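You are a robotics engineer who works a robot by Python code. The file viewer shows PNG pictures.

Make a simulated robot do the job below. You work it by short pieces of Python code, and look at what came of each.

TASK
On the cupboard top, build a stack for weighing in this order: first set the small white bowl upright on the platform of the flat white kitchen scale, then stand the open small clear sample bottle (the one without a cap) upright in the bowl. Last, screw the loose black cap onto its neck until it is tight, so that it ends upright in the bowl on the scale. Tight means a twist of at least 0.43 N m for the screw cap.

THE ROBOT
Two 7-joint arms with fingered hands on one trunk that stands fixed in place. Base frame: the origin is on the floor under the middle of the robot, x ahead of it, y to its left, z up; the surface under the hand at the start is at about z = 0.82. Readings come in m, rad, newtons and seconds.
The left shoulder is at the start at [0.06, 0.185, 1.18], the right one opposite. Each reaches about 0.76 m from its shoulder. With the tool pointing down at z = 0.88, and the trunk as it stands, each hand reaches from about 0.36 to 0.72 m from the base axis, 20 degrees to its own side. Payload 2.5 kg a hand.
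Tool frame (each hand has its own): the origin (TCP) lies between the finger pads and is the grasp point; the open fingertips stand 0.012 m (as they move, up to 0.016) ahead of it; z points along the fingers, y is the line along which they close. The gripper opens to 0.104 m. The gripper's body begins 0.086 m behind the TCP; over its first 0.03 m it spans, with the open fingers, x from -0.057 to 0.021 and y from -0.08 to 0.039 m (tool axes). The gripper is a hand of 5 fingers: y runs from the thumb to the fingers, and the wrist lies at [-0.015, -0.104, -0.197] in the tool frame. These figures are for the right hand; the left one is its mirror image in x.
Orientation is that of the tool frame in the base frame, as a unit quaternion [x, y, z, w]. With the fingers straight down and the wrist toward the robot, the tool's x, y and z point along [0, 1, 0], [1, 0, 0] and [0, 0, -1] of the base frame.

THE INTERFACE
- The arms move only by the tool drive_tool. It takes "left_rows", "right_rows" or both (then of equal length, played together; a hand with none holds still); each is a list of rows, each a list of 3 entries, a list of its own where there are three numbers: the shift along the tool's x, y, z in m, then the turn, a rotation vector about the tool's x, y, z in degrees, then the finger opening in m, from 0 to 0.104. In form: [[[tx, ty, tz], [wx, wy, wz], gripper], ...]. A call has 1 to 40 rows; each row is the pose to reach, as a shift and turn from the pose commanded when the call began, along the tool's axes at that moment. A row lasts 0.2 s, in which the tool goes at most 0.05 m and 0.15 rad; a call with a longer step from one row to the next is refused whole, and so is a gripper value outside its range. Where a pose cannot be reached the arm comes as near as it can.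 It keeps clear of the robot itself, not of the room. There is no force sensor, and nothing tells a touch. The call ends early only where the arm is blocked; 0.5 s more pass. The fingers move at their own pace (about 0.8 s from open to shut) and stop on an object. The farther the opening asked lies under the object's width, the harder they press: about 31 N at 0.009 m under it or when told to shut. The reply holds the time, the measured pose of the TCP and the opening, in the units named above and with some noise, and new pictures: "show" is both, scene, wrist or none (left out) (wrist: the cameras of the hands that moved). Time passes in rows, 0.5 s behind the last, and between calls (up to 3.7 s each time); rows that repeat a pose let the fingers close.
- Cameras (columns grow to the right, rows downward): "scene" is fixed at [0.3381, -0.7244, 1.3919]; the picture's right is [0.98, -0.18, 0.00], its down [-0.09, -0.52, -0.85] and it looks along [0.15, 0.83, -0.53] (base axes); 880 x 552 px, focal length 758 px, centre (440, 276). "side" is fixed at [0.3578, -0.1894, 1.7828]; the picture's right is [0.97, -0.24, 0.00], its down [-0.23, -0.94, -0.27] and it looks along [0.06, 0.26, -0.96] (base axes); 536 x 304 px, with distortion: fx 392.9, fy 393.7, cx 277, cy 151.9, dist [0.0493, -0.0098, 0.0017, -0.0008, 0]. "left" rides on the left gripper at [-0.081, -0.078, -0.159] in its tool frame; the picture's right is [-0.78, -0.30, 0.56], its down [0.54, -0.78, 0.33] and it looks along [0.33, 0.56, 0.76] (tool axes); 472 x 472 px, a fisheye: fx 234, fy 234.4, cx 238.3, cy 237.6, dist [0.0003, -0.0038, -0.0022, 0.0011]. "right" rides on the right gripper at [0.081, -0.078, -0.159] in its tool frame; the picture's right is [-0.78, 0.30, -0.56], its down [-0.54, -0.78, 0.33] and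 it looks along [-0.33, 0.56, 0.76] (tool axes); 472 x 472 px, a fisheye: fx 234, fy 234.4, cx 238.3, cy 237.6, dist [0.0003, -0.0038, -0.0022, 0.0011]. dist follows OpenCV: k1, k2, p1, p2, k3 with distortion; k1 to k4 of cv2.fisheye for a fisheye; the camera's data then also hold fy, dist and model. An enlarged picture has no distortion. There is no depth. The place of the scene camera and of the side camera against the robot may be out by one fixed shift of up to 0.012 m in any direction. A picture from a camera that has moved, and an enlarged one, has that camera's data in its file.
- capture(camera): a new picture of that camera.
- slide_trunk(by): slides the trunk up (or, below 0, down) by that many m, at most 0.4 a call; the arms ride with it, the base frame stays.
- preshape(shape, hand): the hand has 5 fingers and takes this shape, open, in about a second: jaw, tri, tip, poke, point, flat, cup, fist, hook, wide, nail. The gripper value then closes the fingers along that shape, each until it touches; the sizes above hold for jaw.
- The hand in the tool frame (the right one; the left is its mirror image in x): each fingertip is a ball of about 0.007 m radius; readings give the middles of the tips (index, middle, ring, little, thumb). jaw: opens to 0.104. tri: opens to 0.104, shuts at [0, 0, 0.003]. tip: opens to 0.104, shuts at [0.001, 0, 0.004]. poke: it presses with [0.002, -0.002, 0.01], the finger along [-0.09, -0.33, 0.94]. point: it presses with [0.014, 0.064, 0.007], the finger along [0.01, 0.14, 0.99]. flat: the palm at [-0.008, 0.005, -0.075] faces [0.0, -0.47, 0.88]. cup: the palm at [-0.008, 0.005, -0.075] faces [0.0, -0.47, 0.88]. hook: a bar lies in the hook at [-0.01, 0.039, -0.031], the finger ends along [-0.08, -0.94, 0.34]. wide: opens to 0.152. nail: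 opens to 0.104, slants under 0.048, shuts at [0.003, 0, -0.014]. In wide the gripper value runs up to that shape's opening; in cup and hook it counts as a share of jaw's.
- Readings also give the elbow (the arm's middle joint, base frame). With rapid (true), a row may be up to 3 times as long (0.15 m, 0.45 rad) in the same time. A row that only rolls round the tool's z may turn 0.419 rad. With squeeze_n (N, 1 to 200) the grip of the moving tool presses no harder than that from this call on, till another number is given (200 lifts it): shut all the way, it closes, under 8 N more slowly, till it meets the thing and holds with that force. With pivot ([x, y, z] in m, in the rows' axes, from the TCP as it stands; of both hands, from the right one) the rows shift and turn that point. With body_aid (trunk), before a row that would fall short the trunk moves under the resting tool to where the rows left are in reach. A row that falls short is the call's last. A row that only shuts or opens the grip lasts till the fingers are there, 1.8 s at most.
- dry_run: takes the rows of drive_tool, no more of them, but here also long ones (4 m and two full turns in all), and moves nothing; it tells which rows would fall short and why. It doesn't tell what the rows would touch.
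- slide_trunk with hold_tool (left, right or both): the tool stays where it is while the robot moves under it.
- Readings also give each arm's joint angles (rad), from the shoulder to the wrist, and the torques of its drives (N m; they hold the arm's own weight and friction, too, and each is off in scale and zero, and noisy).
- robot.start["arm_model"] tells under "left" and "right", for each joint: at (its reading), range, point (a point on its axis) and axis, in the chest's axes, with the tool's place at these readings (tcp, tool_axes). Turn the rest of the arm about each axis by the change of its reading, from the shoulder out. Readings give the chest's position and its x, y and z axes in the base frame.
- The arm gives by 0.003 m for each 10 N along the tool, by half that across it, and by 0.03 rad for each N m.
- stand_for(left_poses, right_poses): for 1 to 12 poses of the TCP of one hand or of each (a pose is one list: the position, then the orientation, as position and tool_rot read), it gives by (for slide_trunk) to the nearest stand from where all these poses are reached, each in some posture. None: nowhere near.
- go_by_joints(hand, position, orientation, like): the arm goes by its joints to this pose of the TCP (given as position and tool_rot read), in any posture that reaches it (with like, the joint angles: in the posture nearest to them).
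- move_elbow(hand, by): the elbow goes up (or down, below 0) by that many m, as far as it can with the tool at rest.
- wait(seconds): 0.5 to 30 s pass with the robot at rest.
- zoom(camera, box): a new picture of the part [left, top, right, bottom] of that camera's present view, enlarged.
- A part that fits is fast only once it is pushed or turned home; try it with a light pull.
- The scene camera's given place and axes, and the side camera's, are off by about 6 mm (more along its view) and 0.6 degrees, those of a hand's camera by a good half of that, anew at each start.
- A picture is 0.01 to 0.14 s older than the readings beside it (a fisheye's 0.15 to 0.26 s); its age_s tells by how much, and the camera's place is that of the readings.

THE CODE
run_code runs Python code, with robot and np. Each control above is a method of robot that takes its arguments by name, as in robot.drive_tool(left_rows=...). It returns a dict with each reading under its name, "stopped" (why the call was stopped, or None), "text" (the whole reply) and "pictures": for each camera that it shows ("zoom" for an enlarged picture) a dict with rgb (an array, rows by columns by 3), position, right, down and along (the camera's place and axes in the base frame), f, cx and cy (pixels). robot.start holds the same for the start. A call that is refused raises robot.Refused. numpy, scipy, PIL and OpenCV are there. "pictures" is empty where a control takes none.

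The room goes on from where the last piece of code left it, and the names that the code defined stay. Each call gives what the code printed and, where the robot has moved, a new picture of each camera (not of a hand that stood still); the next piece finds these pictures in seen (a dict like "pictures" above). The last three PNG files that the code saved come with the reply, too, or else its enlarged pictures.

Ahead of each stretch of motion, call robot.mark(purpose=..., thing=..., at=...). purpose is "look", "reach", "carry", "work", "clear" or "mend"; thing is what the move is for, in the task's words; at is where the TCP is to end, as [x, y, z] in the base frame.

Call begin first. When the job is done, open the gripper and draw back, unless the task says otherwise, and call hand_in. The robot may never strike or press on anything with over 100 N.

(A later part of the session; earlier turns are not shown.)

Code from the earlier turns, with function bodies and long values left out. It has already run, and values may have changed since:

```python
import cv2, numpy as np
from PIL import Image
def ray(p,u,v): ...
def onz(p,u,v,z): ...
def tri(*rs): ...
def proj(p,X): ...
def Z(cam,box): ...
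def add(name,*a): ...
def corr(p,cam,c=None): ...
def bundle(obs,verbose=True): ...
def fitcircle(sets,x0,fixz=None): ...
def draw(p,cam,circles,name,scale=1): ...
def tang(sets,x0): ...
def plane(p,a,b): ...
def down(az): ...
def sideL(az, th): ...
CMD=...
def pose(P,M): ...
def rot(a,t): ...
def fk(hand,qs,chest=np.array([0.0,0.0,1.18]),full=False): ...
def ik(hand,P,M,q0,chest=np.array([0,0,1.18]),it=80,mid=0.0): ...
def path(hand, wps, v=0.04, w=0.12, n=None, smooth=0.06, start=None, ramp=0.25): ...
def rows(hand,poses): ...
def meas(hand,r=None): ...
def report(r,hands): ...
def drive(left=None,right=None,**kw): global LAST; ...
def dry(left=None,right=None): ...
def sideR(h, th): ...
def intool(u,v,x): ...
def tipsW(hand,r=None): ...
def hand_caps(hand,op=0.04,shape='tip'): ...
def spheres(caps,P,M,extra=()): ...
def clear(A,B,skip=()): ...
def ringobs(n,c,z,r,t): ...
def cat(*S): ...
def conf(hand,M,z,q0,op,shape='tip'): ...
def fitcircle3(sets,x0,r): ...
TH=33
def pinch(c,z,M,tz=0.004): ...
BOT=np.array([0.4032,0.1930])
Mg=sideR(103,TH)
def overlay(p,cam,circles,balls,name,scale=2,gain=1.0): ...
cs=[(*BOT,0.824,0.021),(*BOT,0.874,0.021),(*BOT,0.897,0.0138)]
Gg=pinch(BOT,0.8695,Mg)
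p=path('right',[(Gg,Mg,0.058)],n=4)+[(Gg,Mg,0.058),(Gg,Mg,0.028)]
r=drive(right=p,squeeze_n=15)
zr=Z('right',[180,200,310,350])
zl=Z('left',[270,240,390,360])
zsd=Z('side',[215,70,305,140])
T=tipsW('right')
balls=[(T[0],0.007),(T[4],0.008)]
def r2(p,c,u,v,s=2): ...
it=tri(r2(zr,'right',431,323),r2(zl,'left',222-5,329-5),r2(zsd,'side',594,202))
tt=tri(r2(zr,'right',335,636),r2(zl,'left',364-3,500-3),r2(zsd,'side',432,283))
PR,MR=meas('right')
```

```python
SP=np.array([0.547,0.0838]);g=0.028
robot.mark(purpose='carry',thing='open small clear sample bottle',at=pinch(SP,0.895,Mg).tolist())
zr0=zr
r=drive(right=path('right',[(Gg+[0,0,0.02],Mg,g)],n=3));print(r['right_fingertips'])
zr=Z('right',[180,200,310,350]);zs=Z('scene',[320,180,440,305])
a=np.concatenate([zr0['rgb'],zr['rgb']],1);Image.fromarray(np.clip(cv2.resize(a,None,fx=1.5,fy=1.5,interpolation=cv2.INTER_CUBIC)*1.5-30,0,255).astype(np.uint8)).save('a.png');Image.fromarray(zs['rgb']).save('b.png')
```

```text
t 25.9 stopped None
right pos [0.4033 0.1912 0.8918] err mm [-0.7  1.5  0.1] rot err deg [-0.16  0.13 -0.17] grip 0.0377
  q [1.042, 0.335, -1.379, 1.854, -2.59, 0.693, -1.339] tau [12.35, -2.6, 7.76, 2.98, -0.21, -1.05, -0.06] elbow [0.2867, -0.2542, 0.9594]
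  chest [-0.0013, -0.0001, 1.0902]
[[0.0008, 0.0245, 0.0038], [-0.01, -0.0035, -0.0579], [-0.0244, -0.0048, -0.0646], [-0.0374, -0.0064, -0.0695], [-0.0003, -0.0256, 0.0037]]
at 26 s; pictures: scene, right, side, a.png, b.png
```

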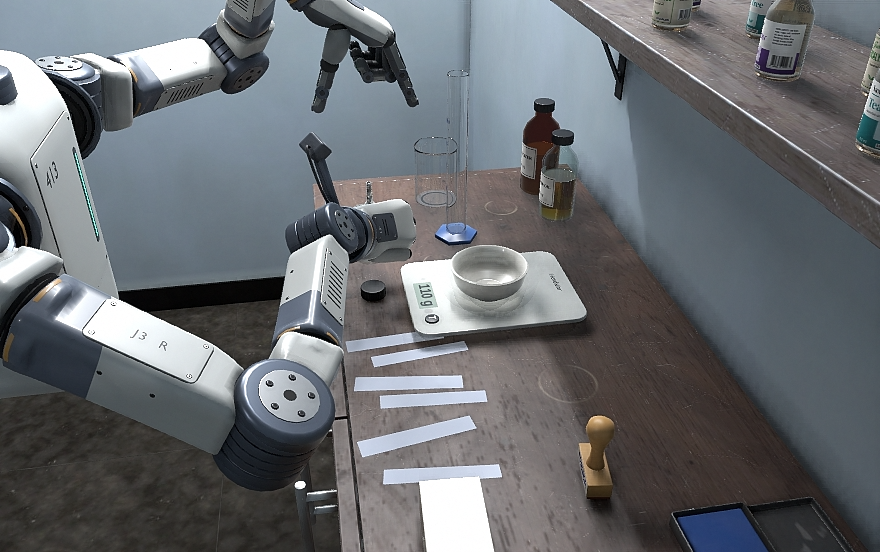

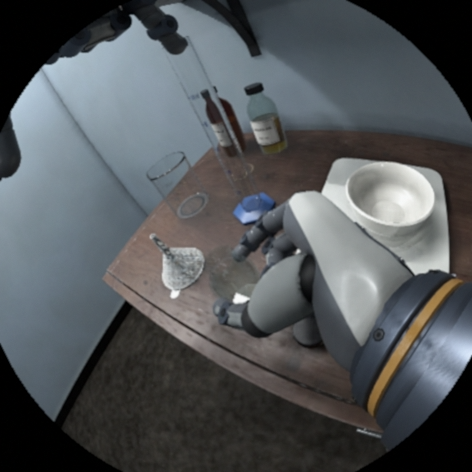

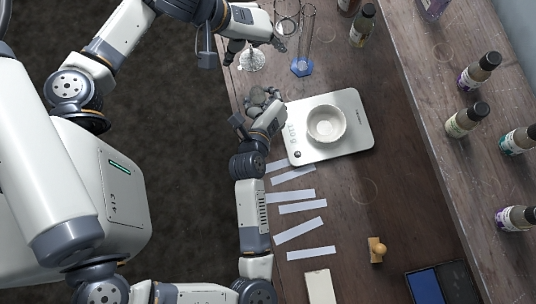

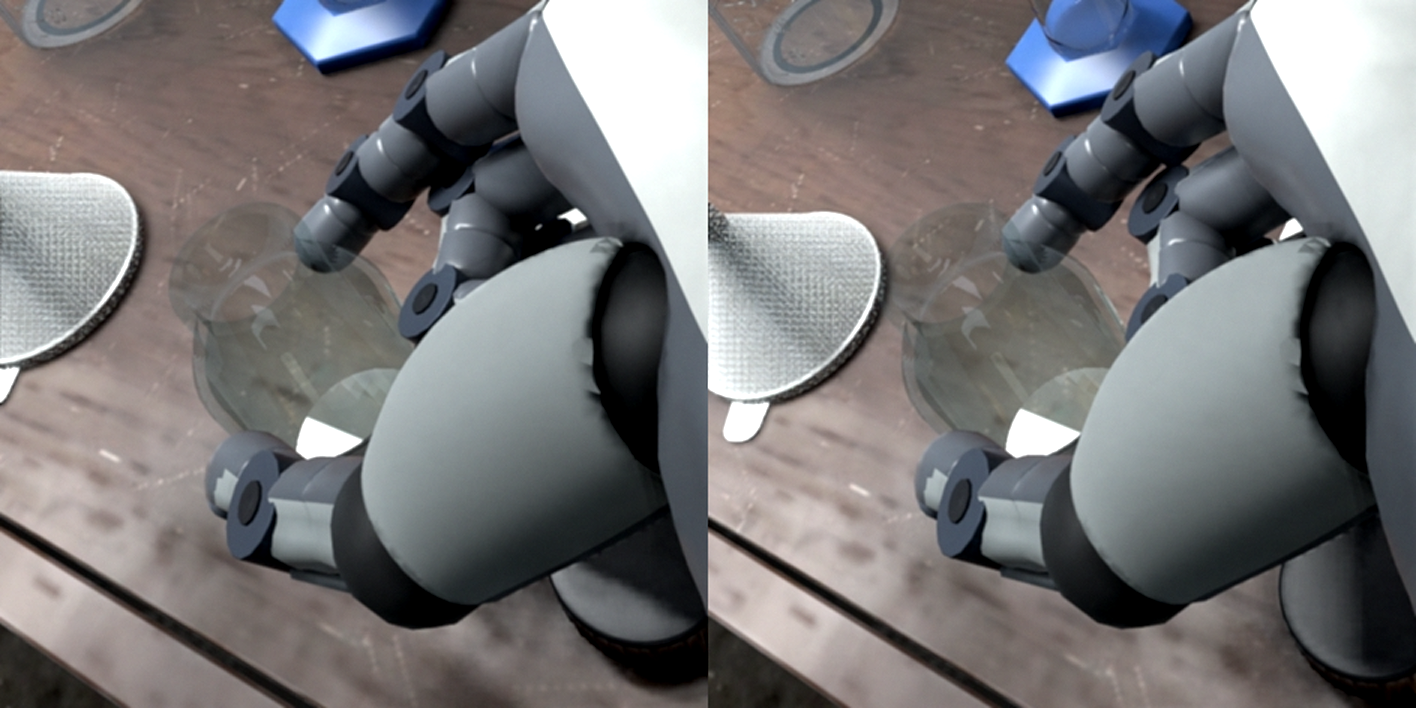

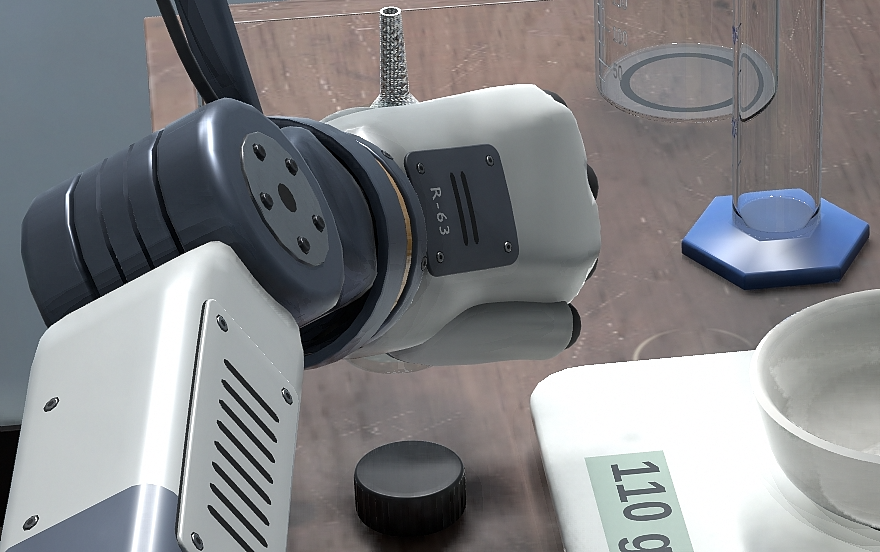

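```python
Mh=sideR(105,TH);Gh=pinch(SP,0.8946,Mh)
robot.mark(purpose='carry',thing='open small clear sample bottle',at=Gh.tolist())
p=path('right',[(Gg+[0.012,-0.01,0.075],Mg,g),(np.array([0.48,0.13,0.953]),sideR(104,TH),g),(Gh+[0,0,0.056],Mh,g),(Gh+[0,0,0.007],Mh,g)],v=0.024,smooth=0.04)
print(np.round([x[0] for x in p],3))
r=drive(right=p);print(r['right_fingertips'])
zr=Z('right',[160,200,330,380]);zl=Z('left',[290,165,380,255]);zsd=Z('side',[285,90,370,155]);zs=Z('scene',[430,200,550,310])
```

```text
[[0.405 0.189 0.896]
 [0.407 0.187 0.905]
 [0.41  0.185 0.92 ]
 [0.415 0.18  0.938]
 [0.427 0.171 0.947]
 [0.444 0.158 0.949]
 [0.461 0.145 0.951]
 [0.478 0.132 0.953]
 [0.495 0.119 0.953]
 [0.513 0.106 0.953]
 [0.53  0.094 0.953]
 [0.544 0.083 0.949]
 [0.548 0.081 0.933]
 [0.548 0.081 0.918]
 [0.548 0.081 0.908]
 [0.548 0.081 0.904]]
t 29.5 stopped None
right pos [0.5463 0.0809 0.9031] err mm [-1.6  0.3 -0.7] rot err deg [-0.13  0.17 -0.01] grip 0.0375
  q [1.194, 0.452, -1.288, 1.295, -1.375, 0.552, -2.56] tau [14.62, -0.03, 7.47, 2.27, 0.2, -1.34, -0.05] elbow [0.2927, -0.2881, 1.0036]
  chest [-0.0013, -0.0001, 1.0902]
[[0.0008, 0.0245, 0.0038], [-0.01, -0.0035, -0.0579], [-0.0251, -0.0037, -0.0645], [-0.0374, -0.0064, -0.0695], [0.0009, -0.026, 0.0027]]
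at 29 s; pictures: scene, right, side, 087_zoom.png, 088_zoom.png, 089_zoom.png
```

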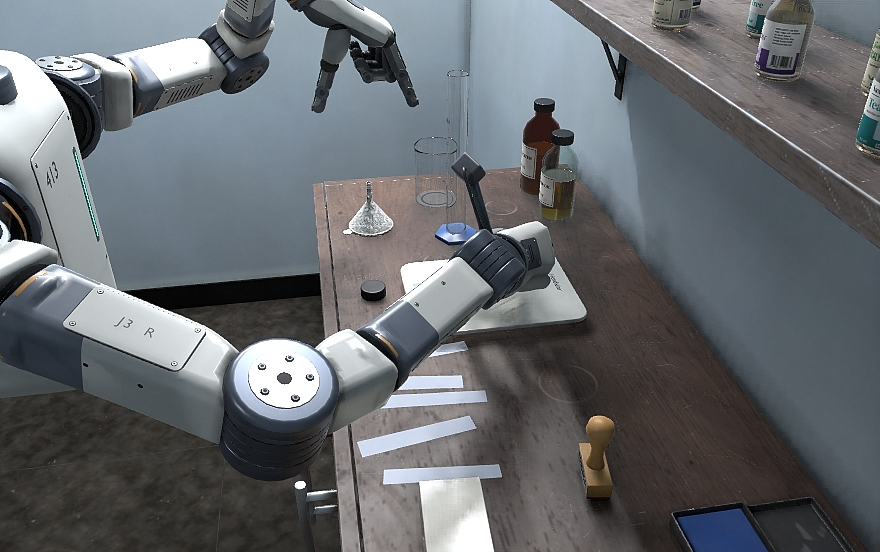

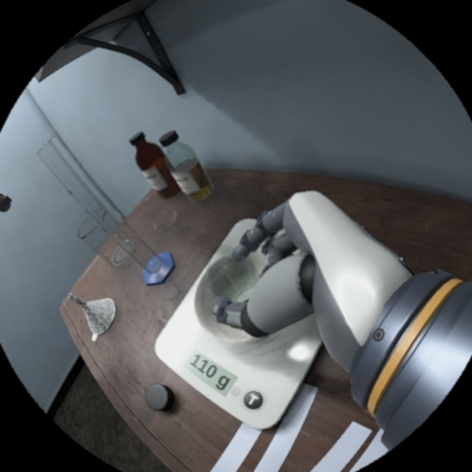

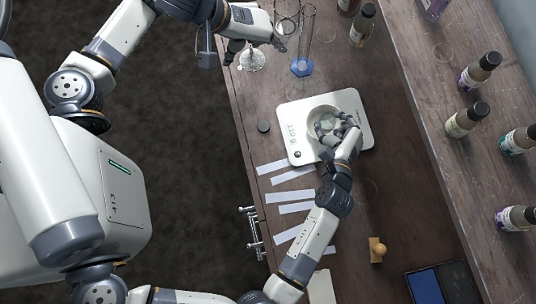

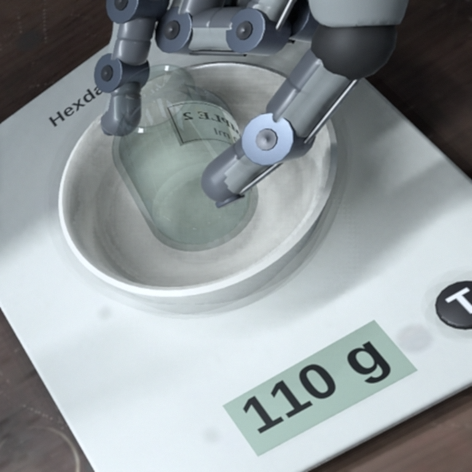

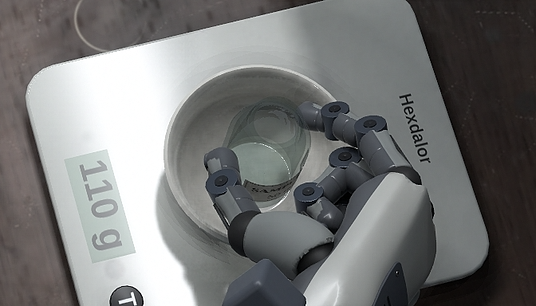

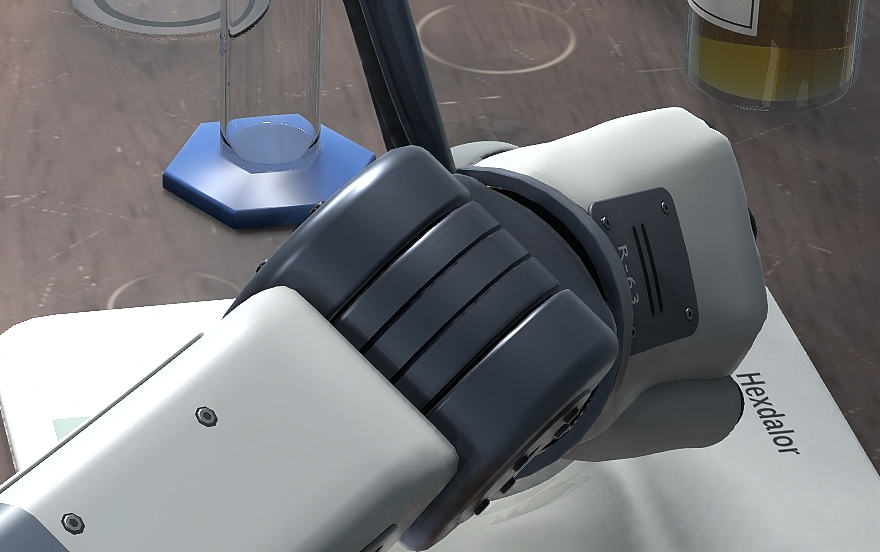

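```python
T=tipsW('right');balls=[(T[0],0.007),(T[4],0.008)];c=(T[0]+T[4])/2;print(c)
zb0=c[2]-0.049
cs=[(c[0],c[1],zb0+0.0036,0.021),(c[0],c[1],zb0+0.0536,0.021),(c[0],c[1],zb0+0.0766,0.0138),(*SP,0.8807,0.0498)]
overlay(zr,'right',cs,balls,'a.png',2,1.0);overlay(zl,'left',cs,balls,'b.png',2,1.0);overlay(zsd,'side',cs,balls,'c.png',3,1.3)
```

```text
[0.54474791 0.08378391 0.90204095]
at 29 s; pictures: a.png, b.png, c.png
```

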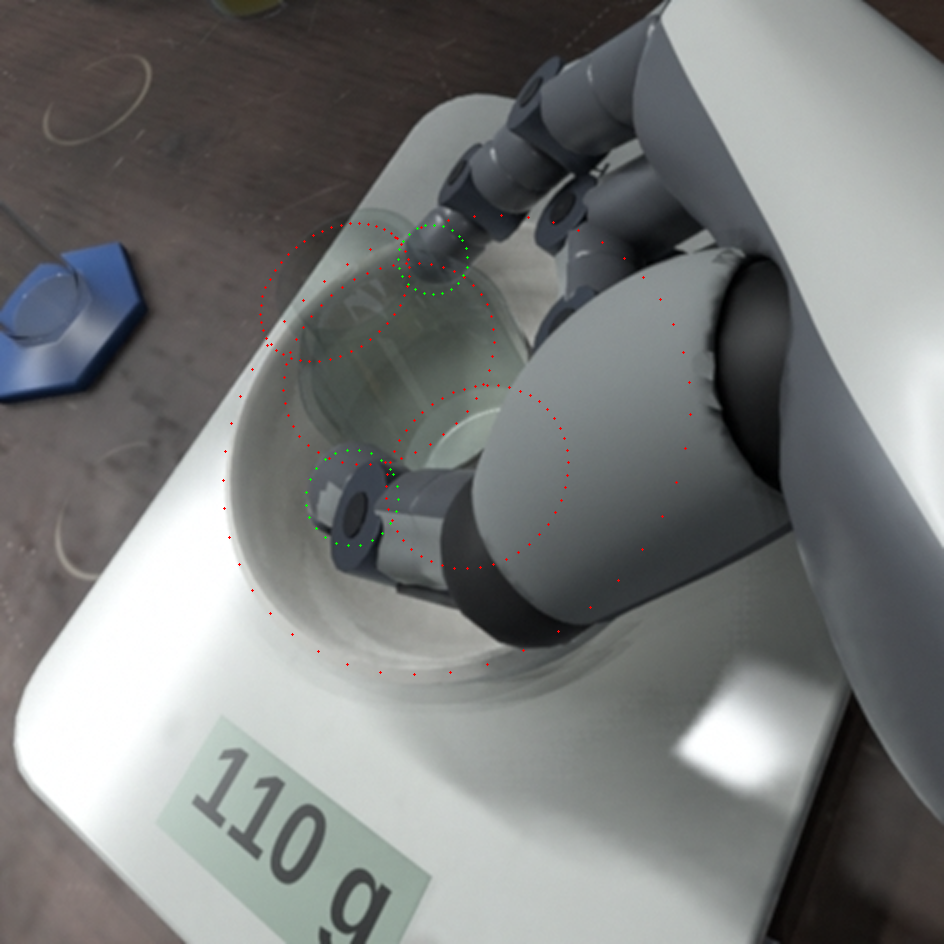

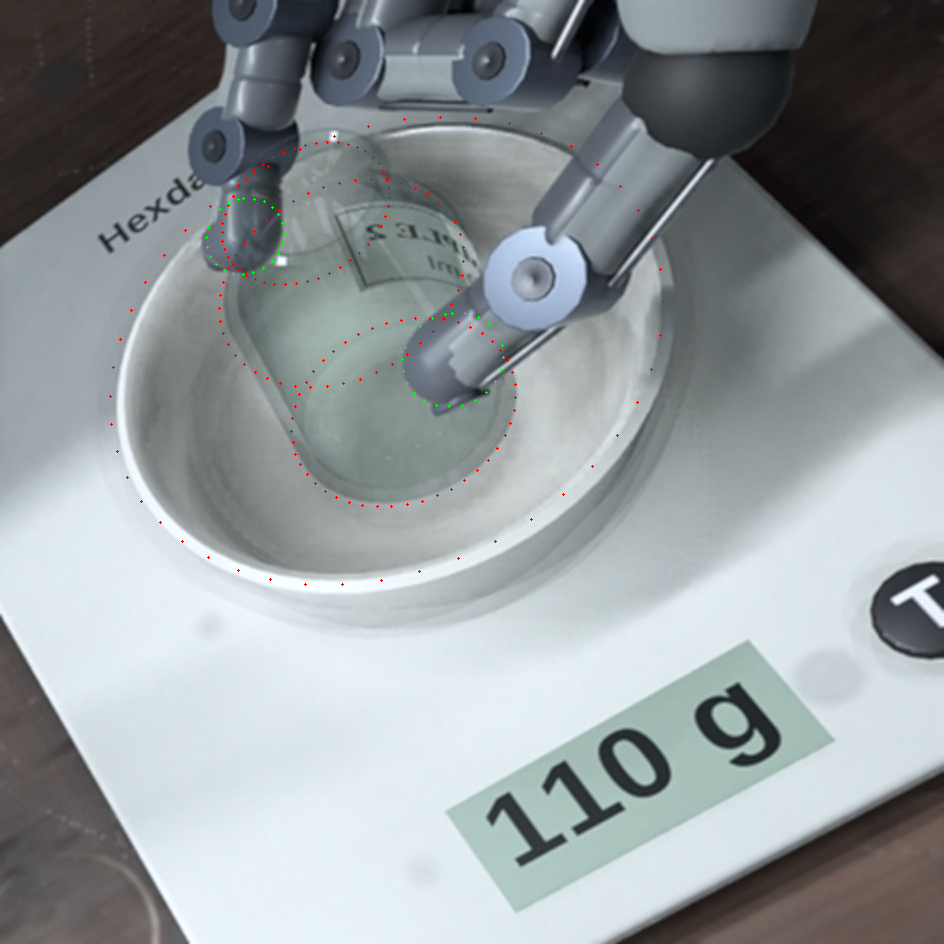

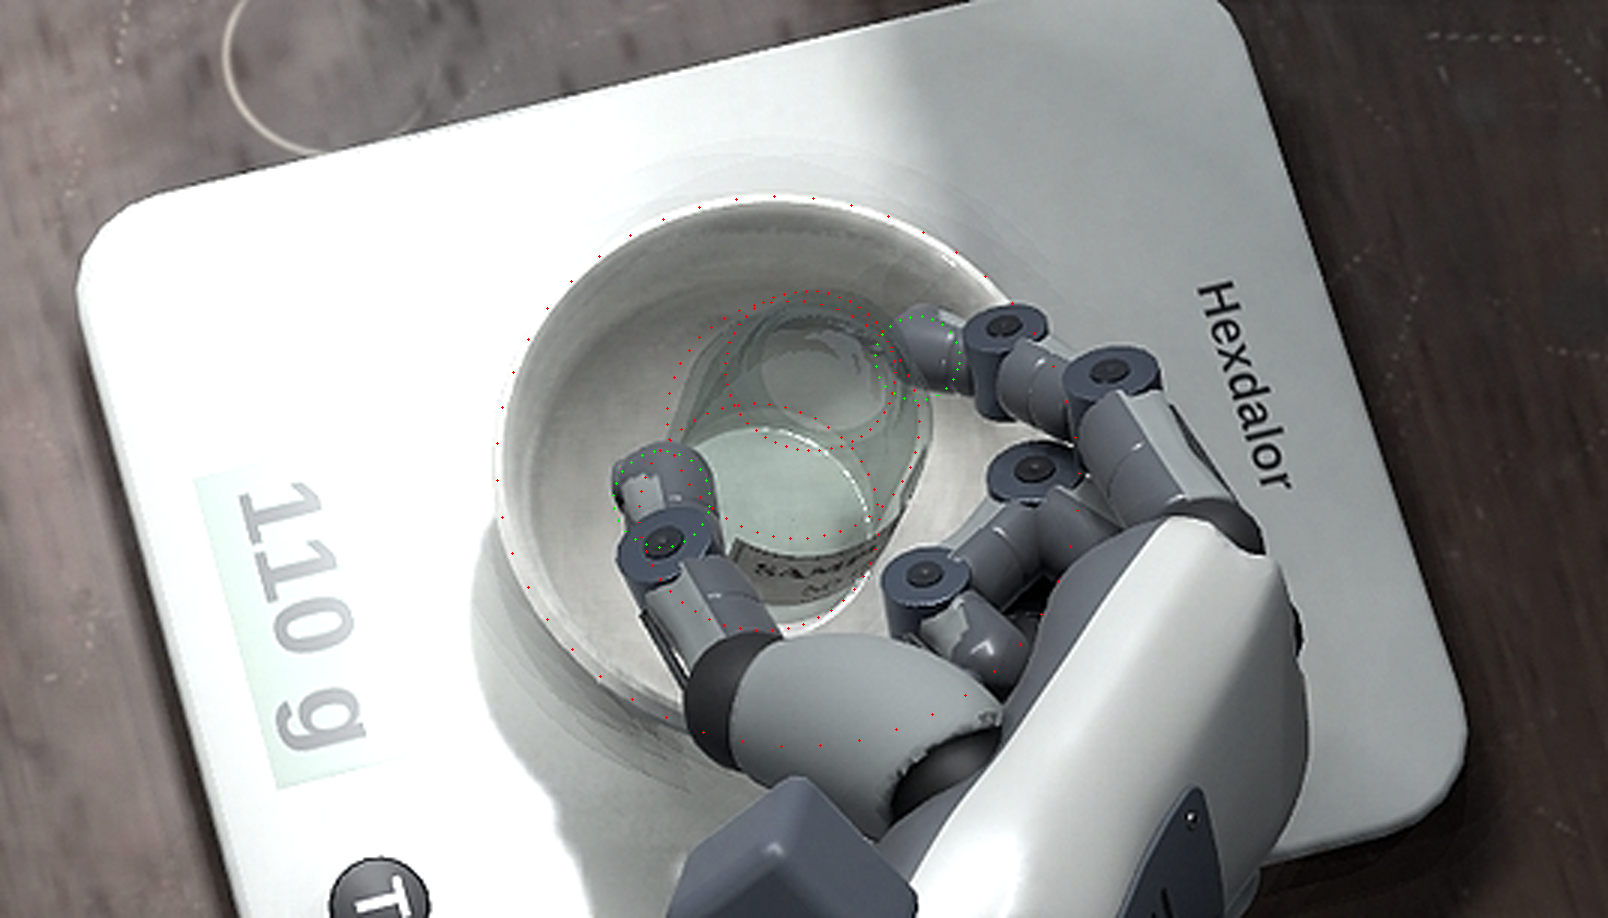

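```python
Gh=pinch([0.5468,0.0838],0.8944,Mh)
robot.mark(purpose='carry',thing='open small clear sample bottle',at=Gh.tolist())
r=drive(right=path('right',[(Gh,Mh,g)],n=3));print(r['right_fingertips'])
zr=Z('right',[160,200,330,400]);zl=Z('left',[290,165,380,255]);zsd=Z('side',[285,90,370,155])
```

```text
t 30.4 stopped None
right pos [0.5471 0.081  0.8953] err mm [-0.6  0.4 -1.3] rot err deg [-0.13  0.17 -0.01] grip 0.0371
  q [1.178, 0.447, -1.286, 1.285, -1.372, 0.545, -2.578] tau [14.85, -1.04, 7.79, 1.92, 0.28, -1.28, -0.08] elbow [0.2976, -0.2825, 1.0009]
  chest [-0.0012, -0.0001, 1.0902]
[[0.0008, 0.0245, 0.0038], [-0.01, -0.0035, -0.0579], [-0.0251, -0.0037, -0.0645], [-0.0374, -0.0064, -0.0695], [-0.0006, -0.0258, 0.0028]]
at 30 s; pictures: scene, right, side, 092_zoom.png, 093_zoom.png, 094_zoom.png
```

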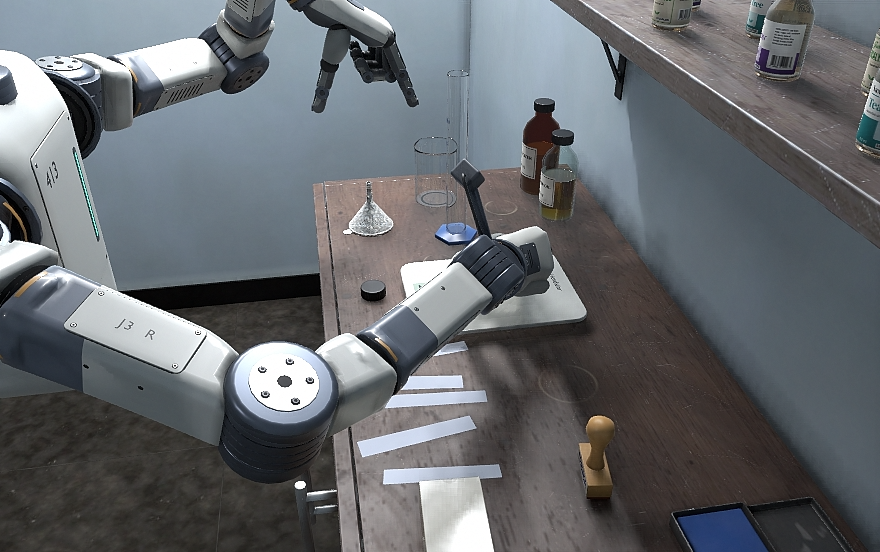

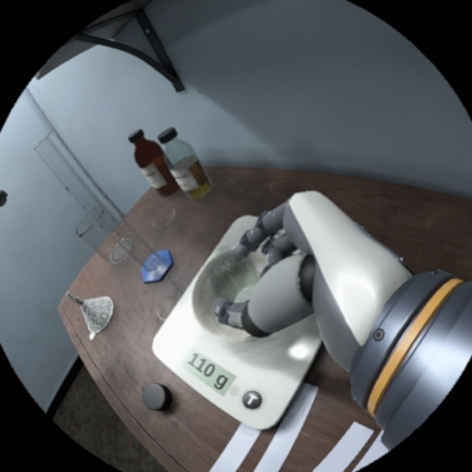

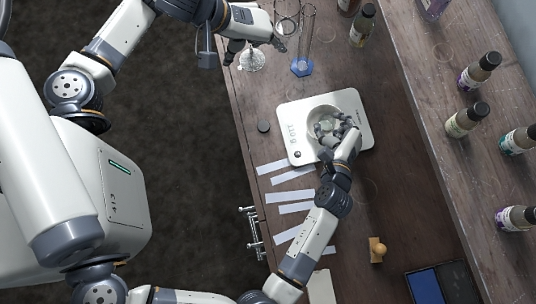

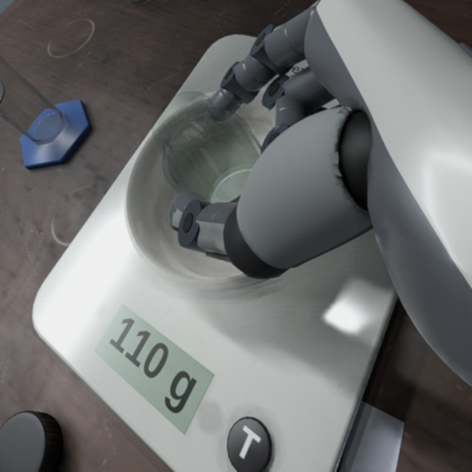

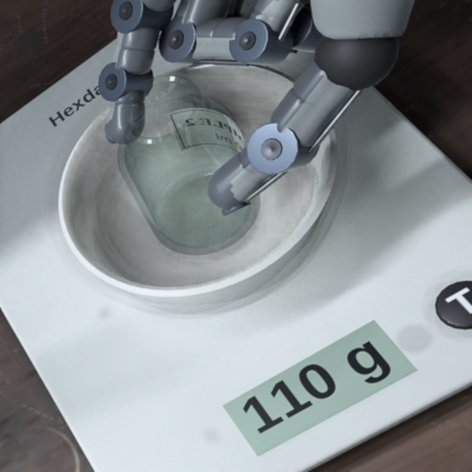

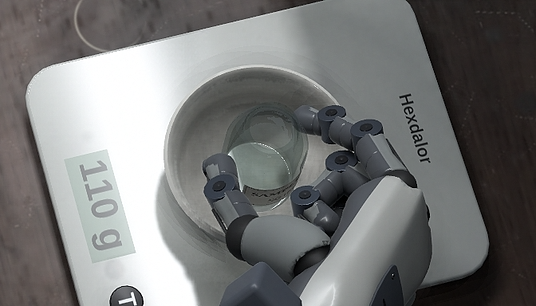

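```python
Gh=Gh+[0,0,-0.002]
robot.mark(purpose='carry',thing='open small clear sample bottle',at=Gh.tolist())
r=drive(right=path('right',[(Gh,Mh,g)],n=2));print(r['right_fingertips'])
zr=Z('right',[160,200,330,400]);zl=Z('left',[290,165,380,255]);zsd=Z('side',[285,90,370,155])
```

```text
t 31.2 stopped None
right pos [0.5466 0.0805 0.8946] err mm [-1.1 -0.1  0. ] rot err deg [-0.13  0.17 -0.01] grip 0.0371
  q [1.175, 0.442, -1.285, 1.279, -1.37, 0.543, -2.587] tau [13.38, -0.04, 6.8, 1.69, 0.24, -0.6, -0.14] elbow [0.2931, -0.2832, 0.999]
  chest [-0.0014, -0.0002, 1.0903]
[[0.0008, 0.0245, 0.0038], [-0.01, -0.0035, -0.0579], [-0.0251, -0.0037, -0.0645], [-0.0374, -0.0064, -0.0695], [0.0008, -0.0266, 0.0027]]
at 31 s; pictures: scene, side, 097_zoom.png, 098_zoom.png, 099_zoom.png
```

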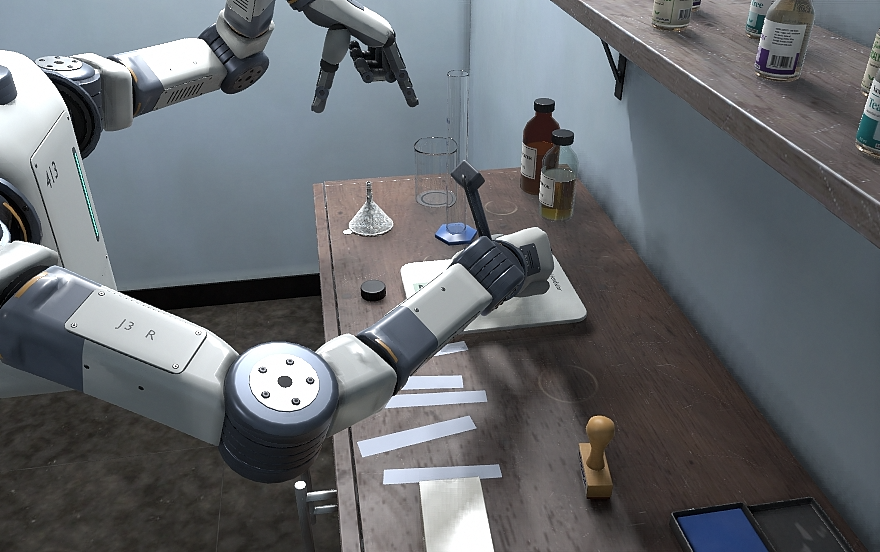

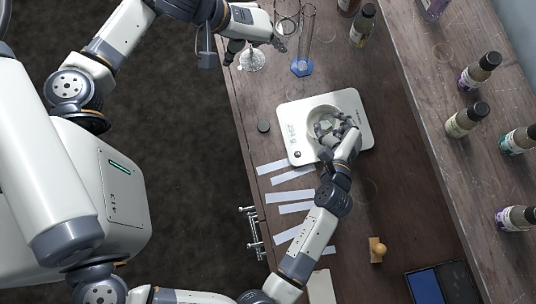

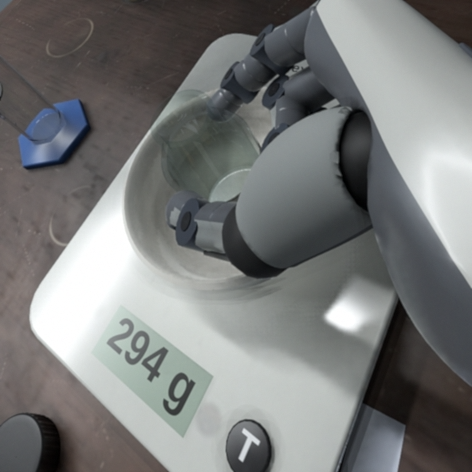

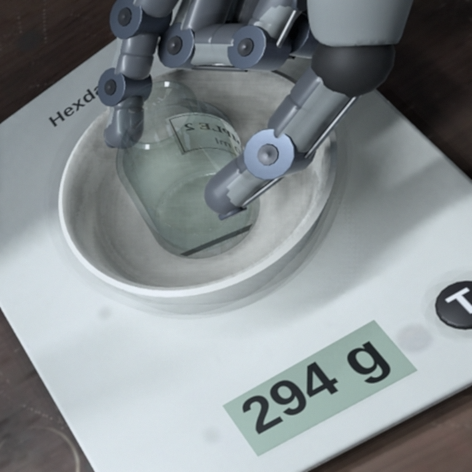

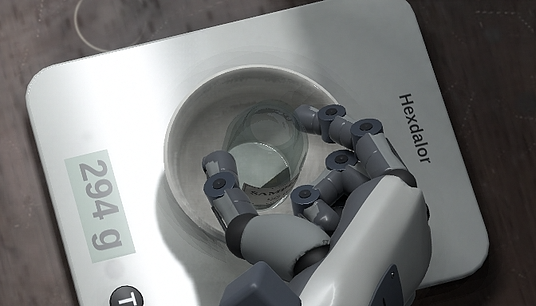

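```python
CAP=np.array([0.4001,0.1308]);Mc=down(-65)
Gc=np.r_[CAP,0.833]
# resync the left hand's commanded pose (it has only ridden with the trunk)
print(CMD['left'][0],meas('left')[0])
robot.mark(purpose='clear',thing='open small clear sample bottle',at=Gh.tolist())
r=drive(right=[(Gh,Mh,0.056)])
robot.mark(purpose='reach',thing='loose black cap',at=Gc.tolist())
LAST=robot.preshape(shape='tri',hand='left');print(LAST['left_fingertips'],LAST['left_position'],LAST['left_tool_rot'])
CMD['left']=[np.array([0.4101,0.2021,1.0613]),down(0.0),0.104]
p=path('left',[(Gc+[0,0.008,0.075],down(-58),0.06),(Gc+[0,0,0.028],Mc,0.052)],v=0.035,w=0.13,smooth=0.08)
print(np.round([x[0] for x in p],3))
dry(left=p+[(Gc,Mc,0.05),(Gc+[0,0,0.1],down(-50),0.03),(np.r_[SP,0.945],down(-10),0.03)])
```

```text
[0.4095 0.2015 1.0617] [0.4103 0.2027 1.0613]
t 32.5 stopped None
right pos [0.5481 0.0822 0.8952] err mm [0.4 1.6 0.6] rot err deg [-0.13  0.17 -0.01] grip 0.0563
  q [1.175, 0.442, -1.286, 1.279, -1.372, 0.543, -2.587] tau [15.14, -0.93, 7.39, 2.07, 0.26, -1.06, -0.07] elbow [0.2931, -0.2832, 0.999]
  chest [-0.0013, -0.0001, 1.0902]
[[-0.0087, 0.0591, 0.0028], [0.0089, 0.0519, 0.0047], [0.0246, -0.0067, -0.055], [0.0358, -0.008, -0.0614], [0.0001, -0.0602, 0.0021]] [0.4104, 0.2028, 1.0612] [0.708, 0.706, 0.0, 0.002]
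[[0.41  0.2   1.057]
 [0.409 0.196 1.048]
 [0.408 0.19  1.033]
 [0.407 0.183 1.015]
 [0.406 0.176 0.998]
 [0.405 0.169 0.98 ]
 [0.404 0.161 0.962]
 [0.403 0.154 0.945]
 [0.401 0.147 0.927]
 [0.401 0.14  0.906]
 [0.4   0.135 0.884]
 [0.4   0.132 0.868]
 [0.4   0.131 0.861]]
every row is in reach
left fingertips at the last pose, as now bent (base frame): [[0.603, 0.064, 0.942], [0.599, 0.083, 0.94], [0.544, 0.109, 1.0], [0.545, 0.12, 1.007], [0.487, 0.094, 0.943]]
at 33 s; pictures: scene, right, left, side
```

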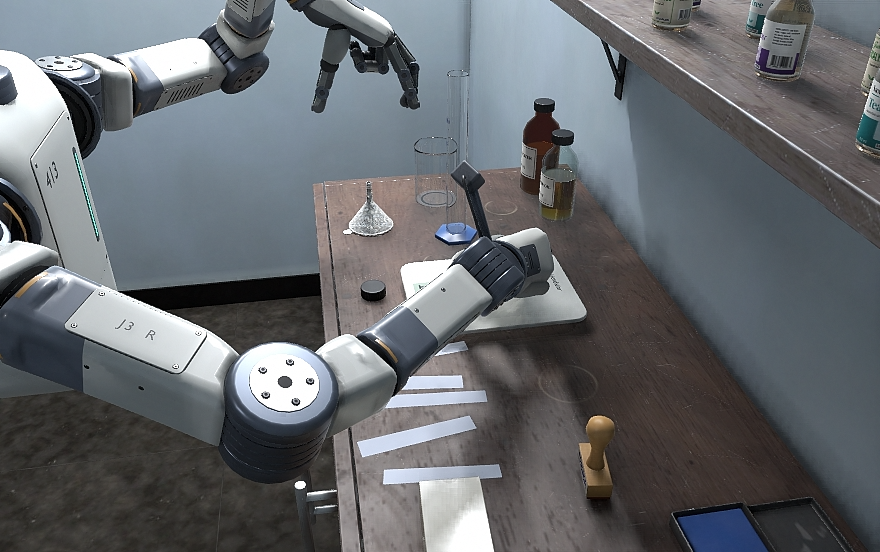

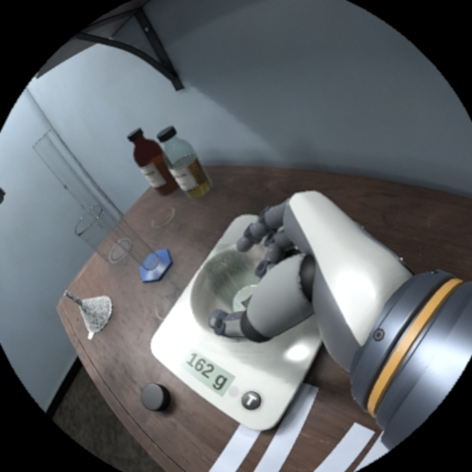

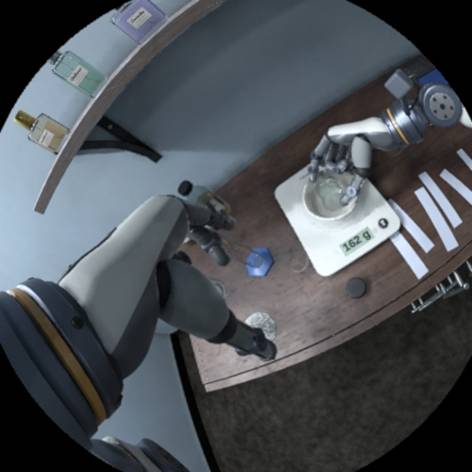

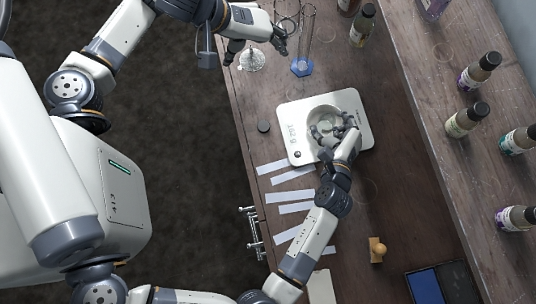

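```python
bl=Z('left',[290,160,380,250]);bs=Z('side',[295,100,360,150]);br=Z('right',[180,210,300,340])
robot.mark(purpose='reach',thing='loose black cap',at=Gc.tolist())
r=drive(left=p);print(r['left_fingertips'])
zl=Z('left',[190,210,310,350]);zs=Z('scene',[325,235,425,315]);zr=Z('right',[100,330,220,440])
T=tipsW('left');balls=[(T[0],0.007),(T[1],0.007),(T[4],0.008)];print(T.round(4))
cs=[(*CAP,0.8335,0.0162),(*CAP,0.8204,0.017)]
overlay(zl,'left',cs,balls,'a.png',2,1.4);overlay(zs,'scene',cs,balls,'b.png',1,1.0);overlay(zr,'right',cs,balls,'c.png',2,1.4)
```

```text
t 36.5 stopped None
left pos [0.4005 0.1314 0.8606] err mm [ 0.4  0.6 -0.4] rot err deg [-0.14  0.09  0.07] grip 0.0517
  q [0.834, 1.016, -0.805, 2.025, 1.484, -1.204, -0.314] tau [9.7, 1.95, 4.49, 1.59, 0.08, 0.61, 0.07] elbow [0.1846, 0.4065, 0.9985]
  chest [0.0004, -0.0003, 1.0918]
[[-0.0094, 0.0324, 0.0035], [0.008, 0.0332, 0.0036], [0.0246, -0.0067, -0.055], [0.0358, -0.008, -0.0614], [0.0, -0.0333, 0.0029]]
[[0.4057 0.0981 0.8572]
 [0.4218 0.1047 0.857 ]
 [0.42   0.148  0.9155]
 [0.4296 0.154  0.9219]
 [0.3864 0.1616 0.8576]]
at 37 s; pictures: scene, left, side, a.png, b.png, c.png
```

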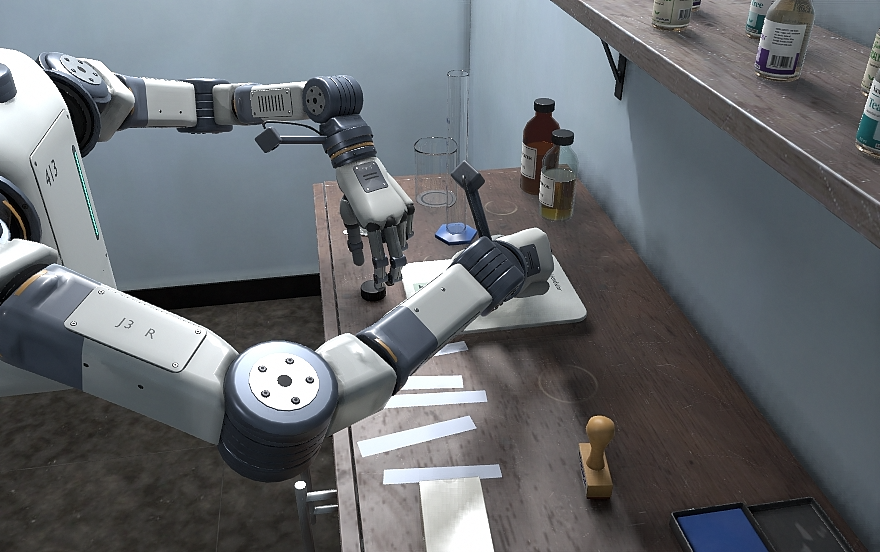

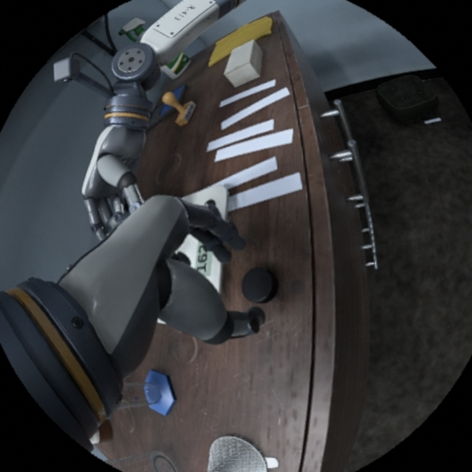

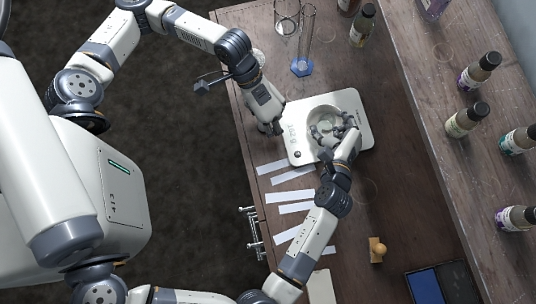

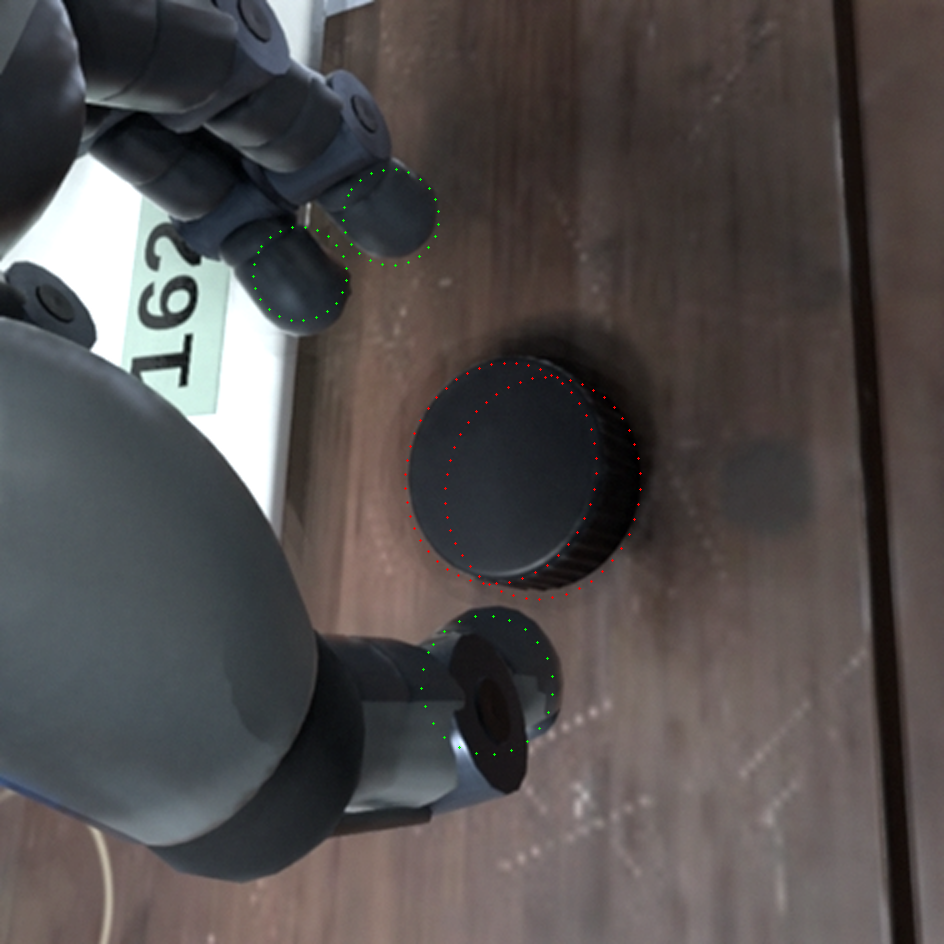

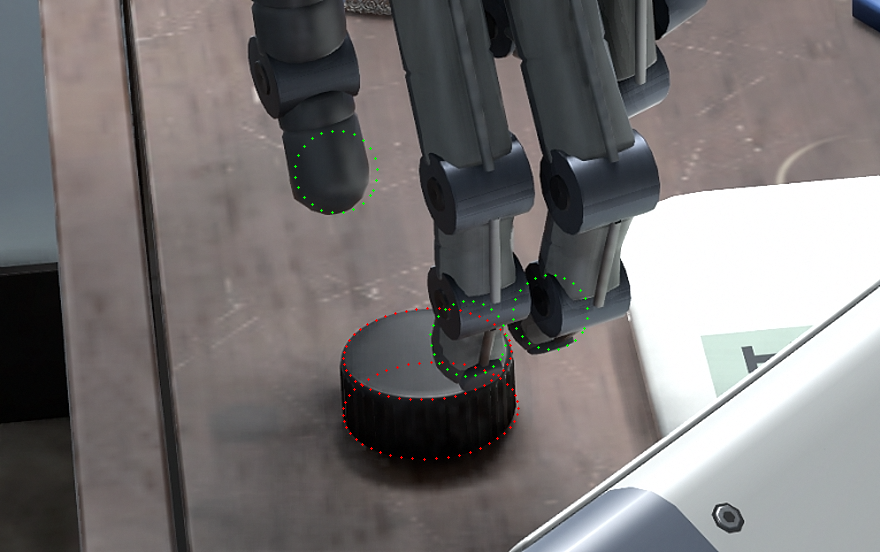

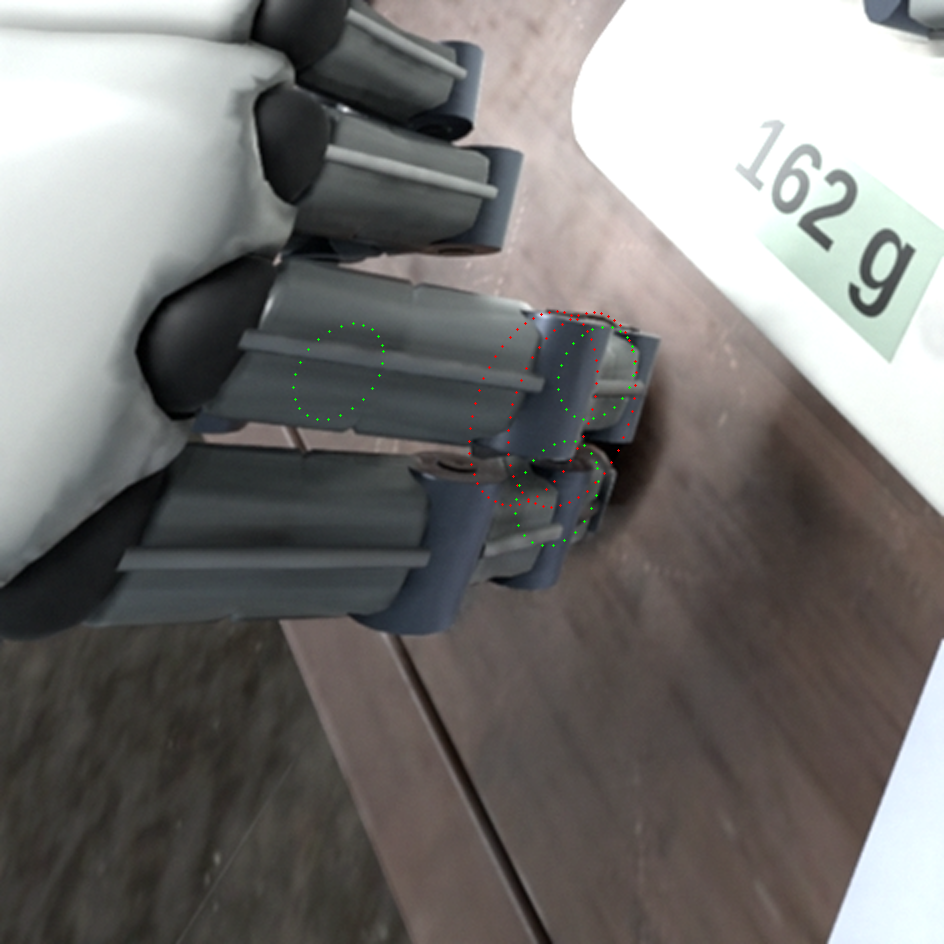

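```python
Gc=np.r_[0.3998,0.1304,0.8327]+Mc[:,1]*0.0007
robot.mark(purpose='reach',thing='loose black cap',at=Gc.tolist())
p=path('left',[(Gc,Mc,0.046)],n=4)+[(Gc,Mc,0.046),(Gc,Mc,0.02)]
r=drive(left=p,squeeze_n=12);print(r['left_fingertips'])
zl=Z('left',[190,210,310,350]);zs=Z('scene',[325,235,425,315])
T=tipsW('left');balls=[(T[0],0.007),(T[1],0.007),(T[4],0.008)];print(T.round(4))
overlay(zl,'left',cs,balls,'a.png',2,1.6);overlay(zs,'scene',cs,balls,'b.png',1,1.3)
```

```text
t 38.8 stopped None
left pos [0.3999 0.1298 0.8312] err mm [-0.2  0.  -1.5] rot err deg [-0.16  0.2   0.18] grip 0.0276
  q [0.771, 1.007, -0.833, 2.005, 1.431, -1.14, -0.344] tau [9.75, 1.63, 4.3, 1.99, 0.18, 0.54, -0.01] elbow [0.18, 0.4043, 0.9873]
  chest [0.0003, -0.0003, 1.0918]
[[-0.0097, 0.0203, 0.0037], [0.009, 0.0209, 0.0042], [0.0249, -0.0069, -0.0595], [0.0363, -0.0072, -0.0661], [-0.0001, -0.0196, 0.0031]]
[[0.3997 0.1073 0.8276]
 [0.4169 0.1147 0.827 ]
 [0.4197 0.1468 0.8906]
 [0.4299 0.1519 0.8971]
 [0.3915 0.1475 0.8281]]
at 39 s; pictures: scene, left, side, a.png, b.png
```

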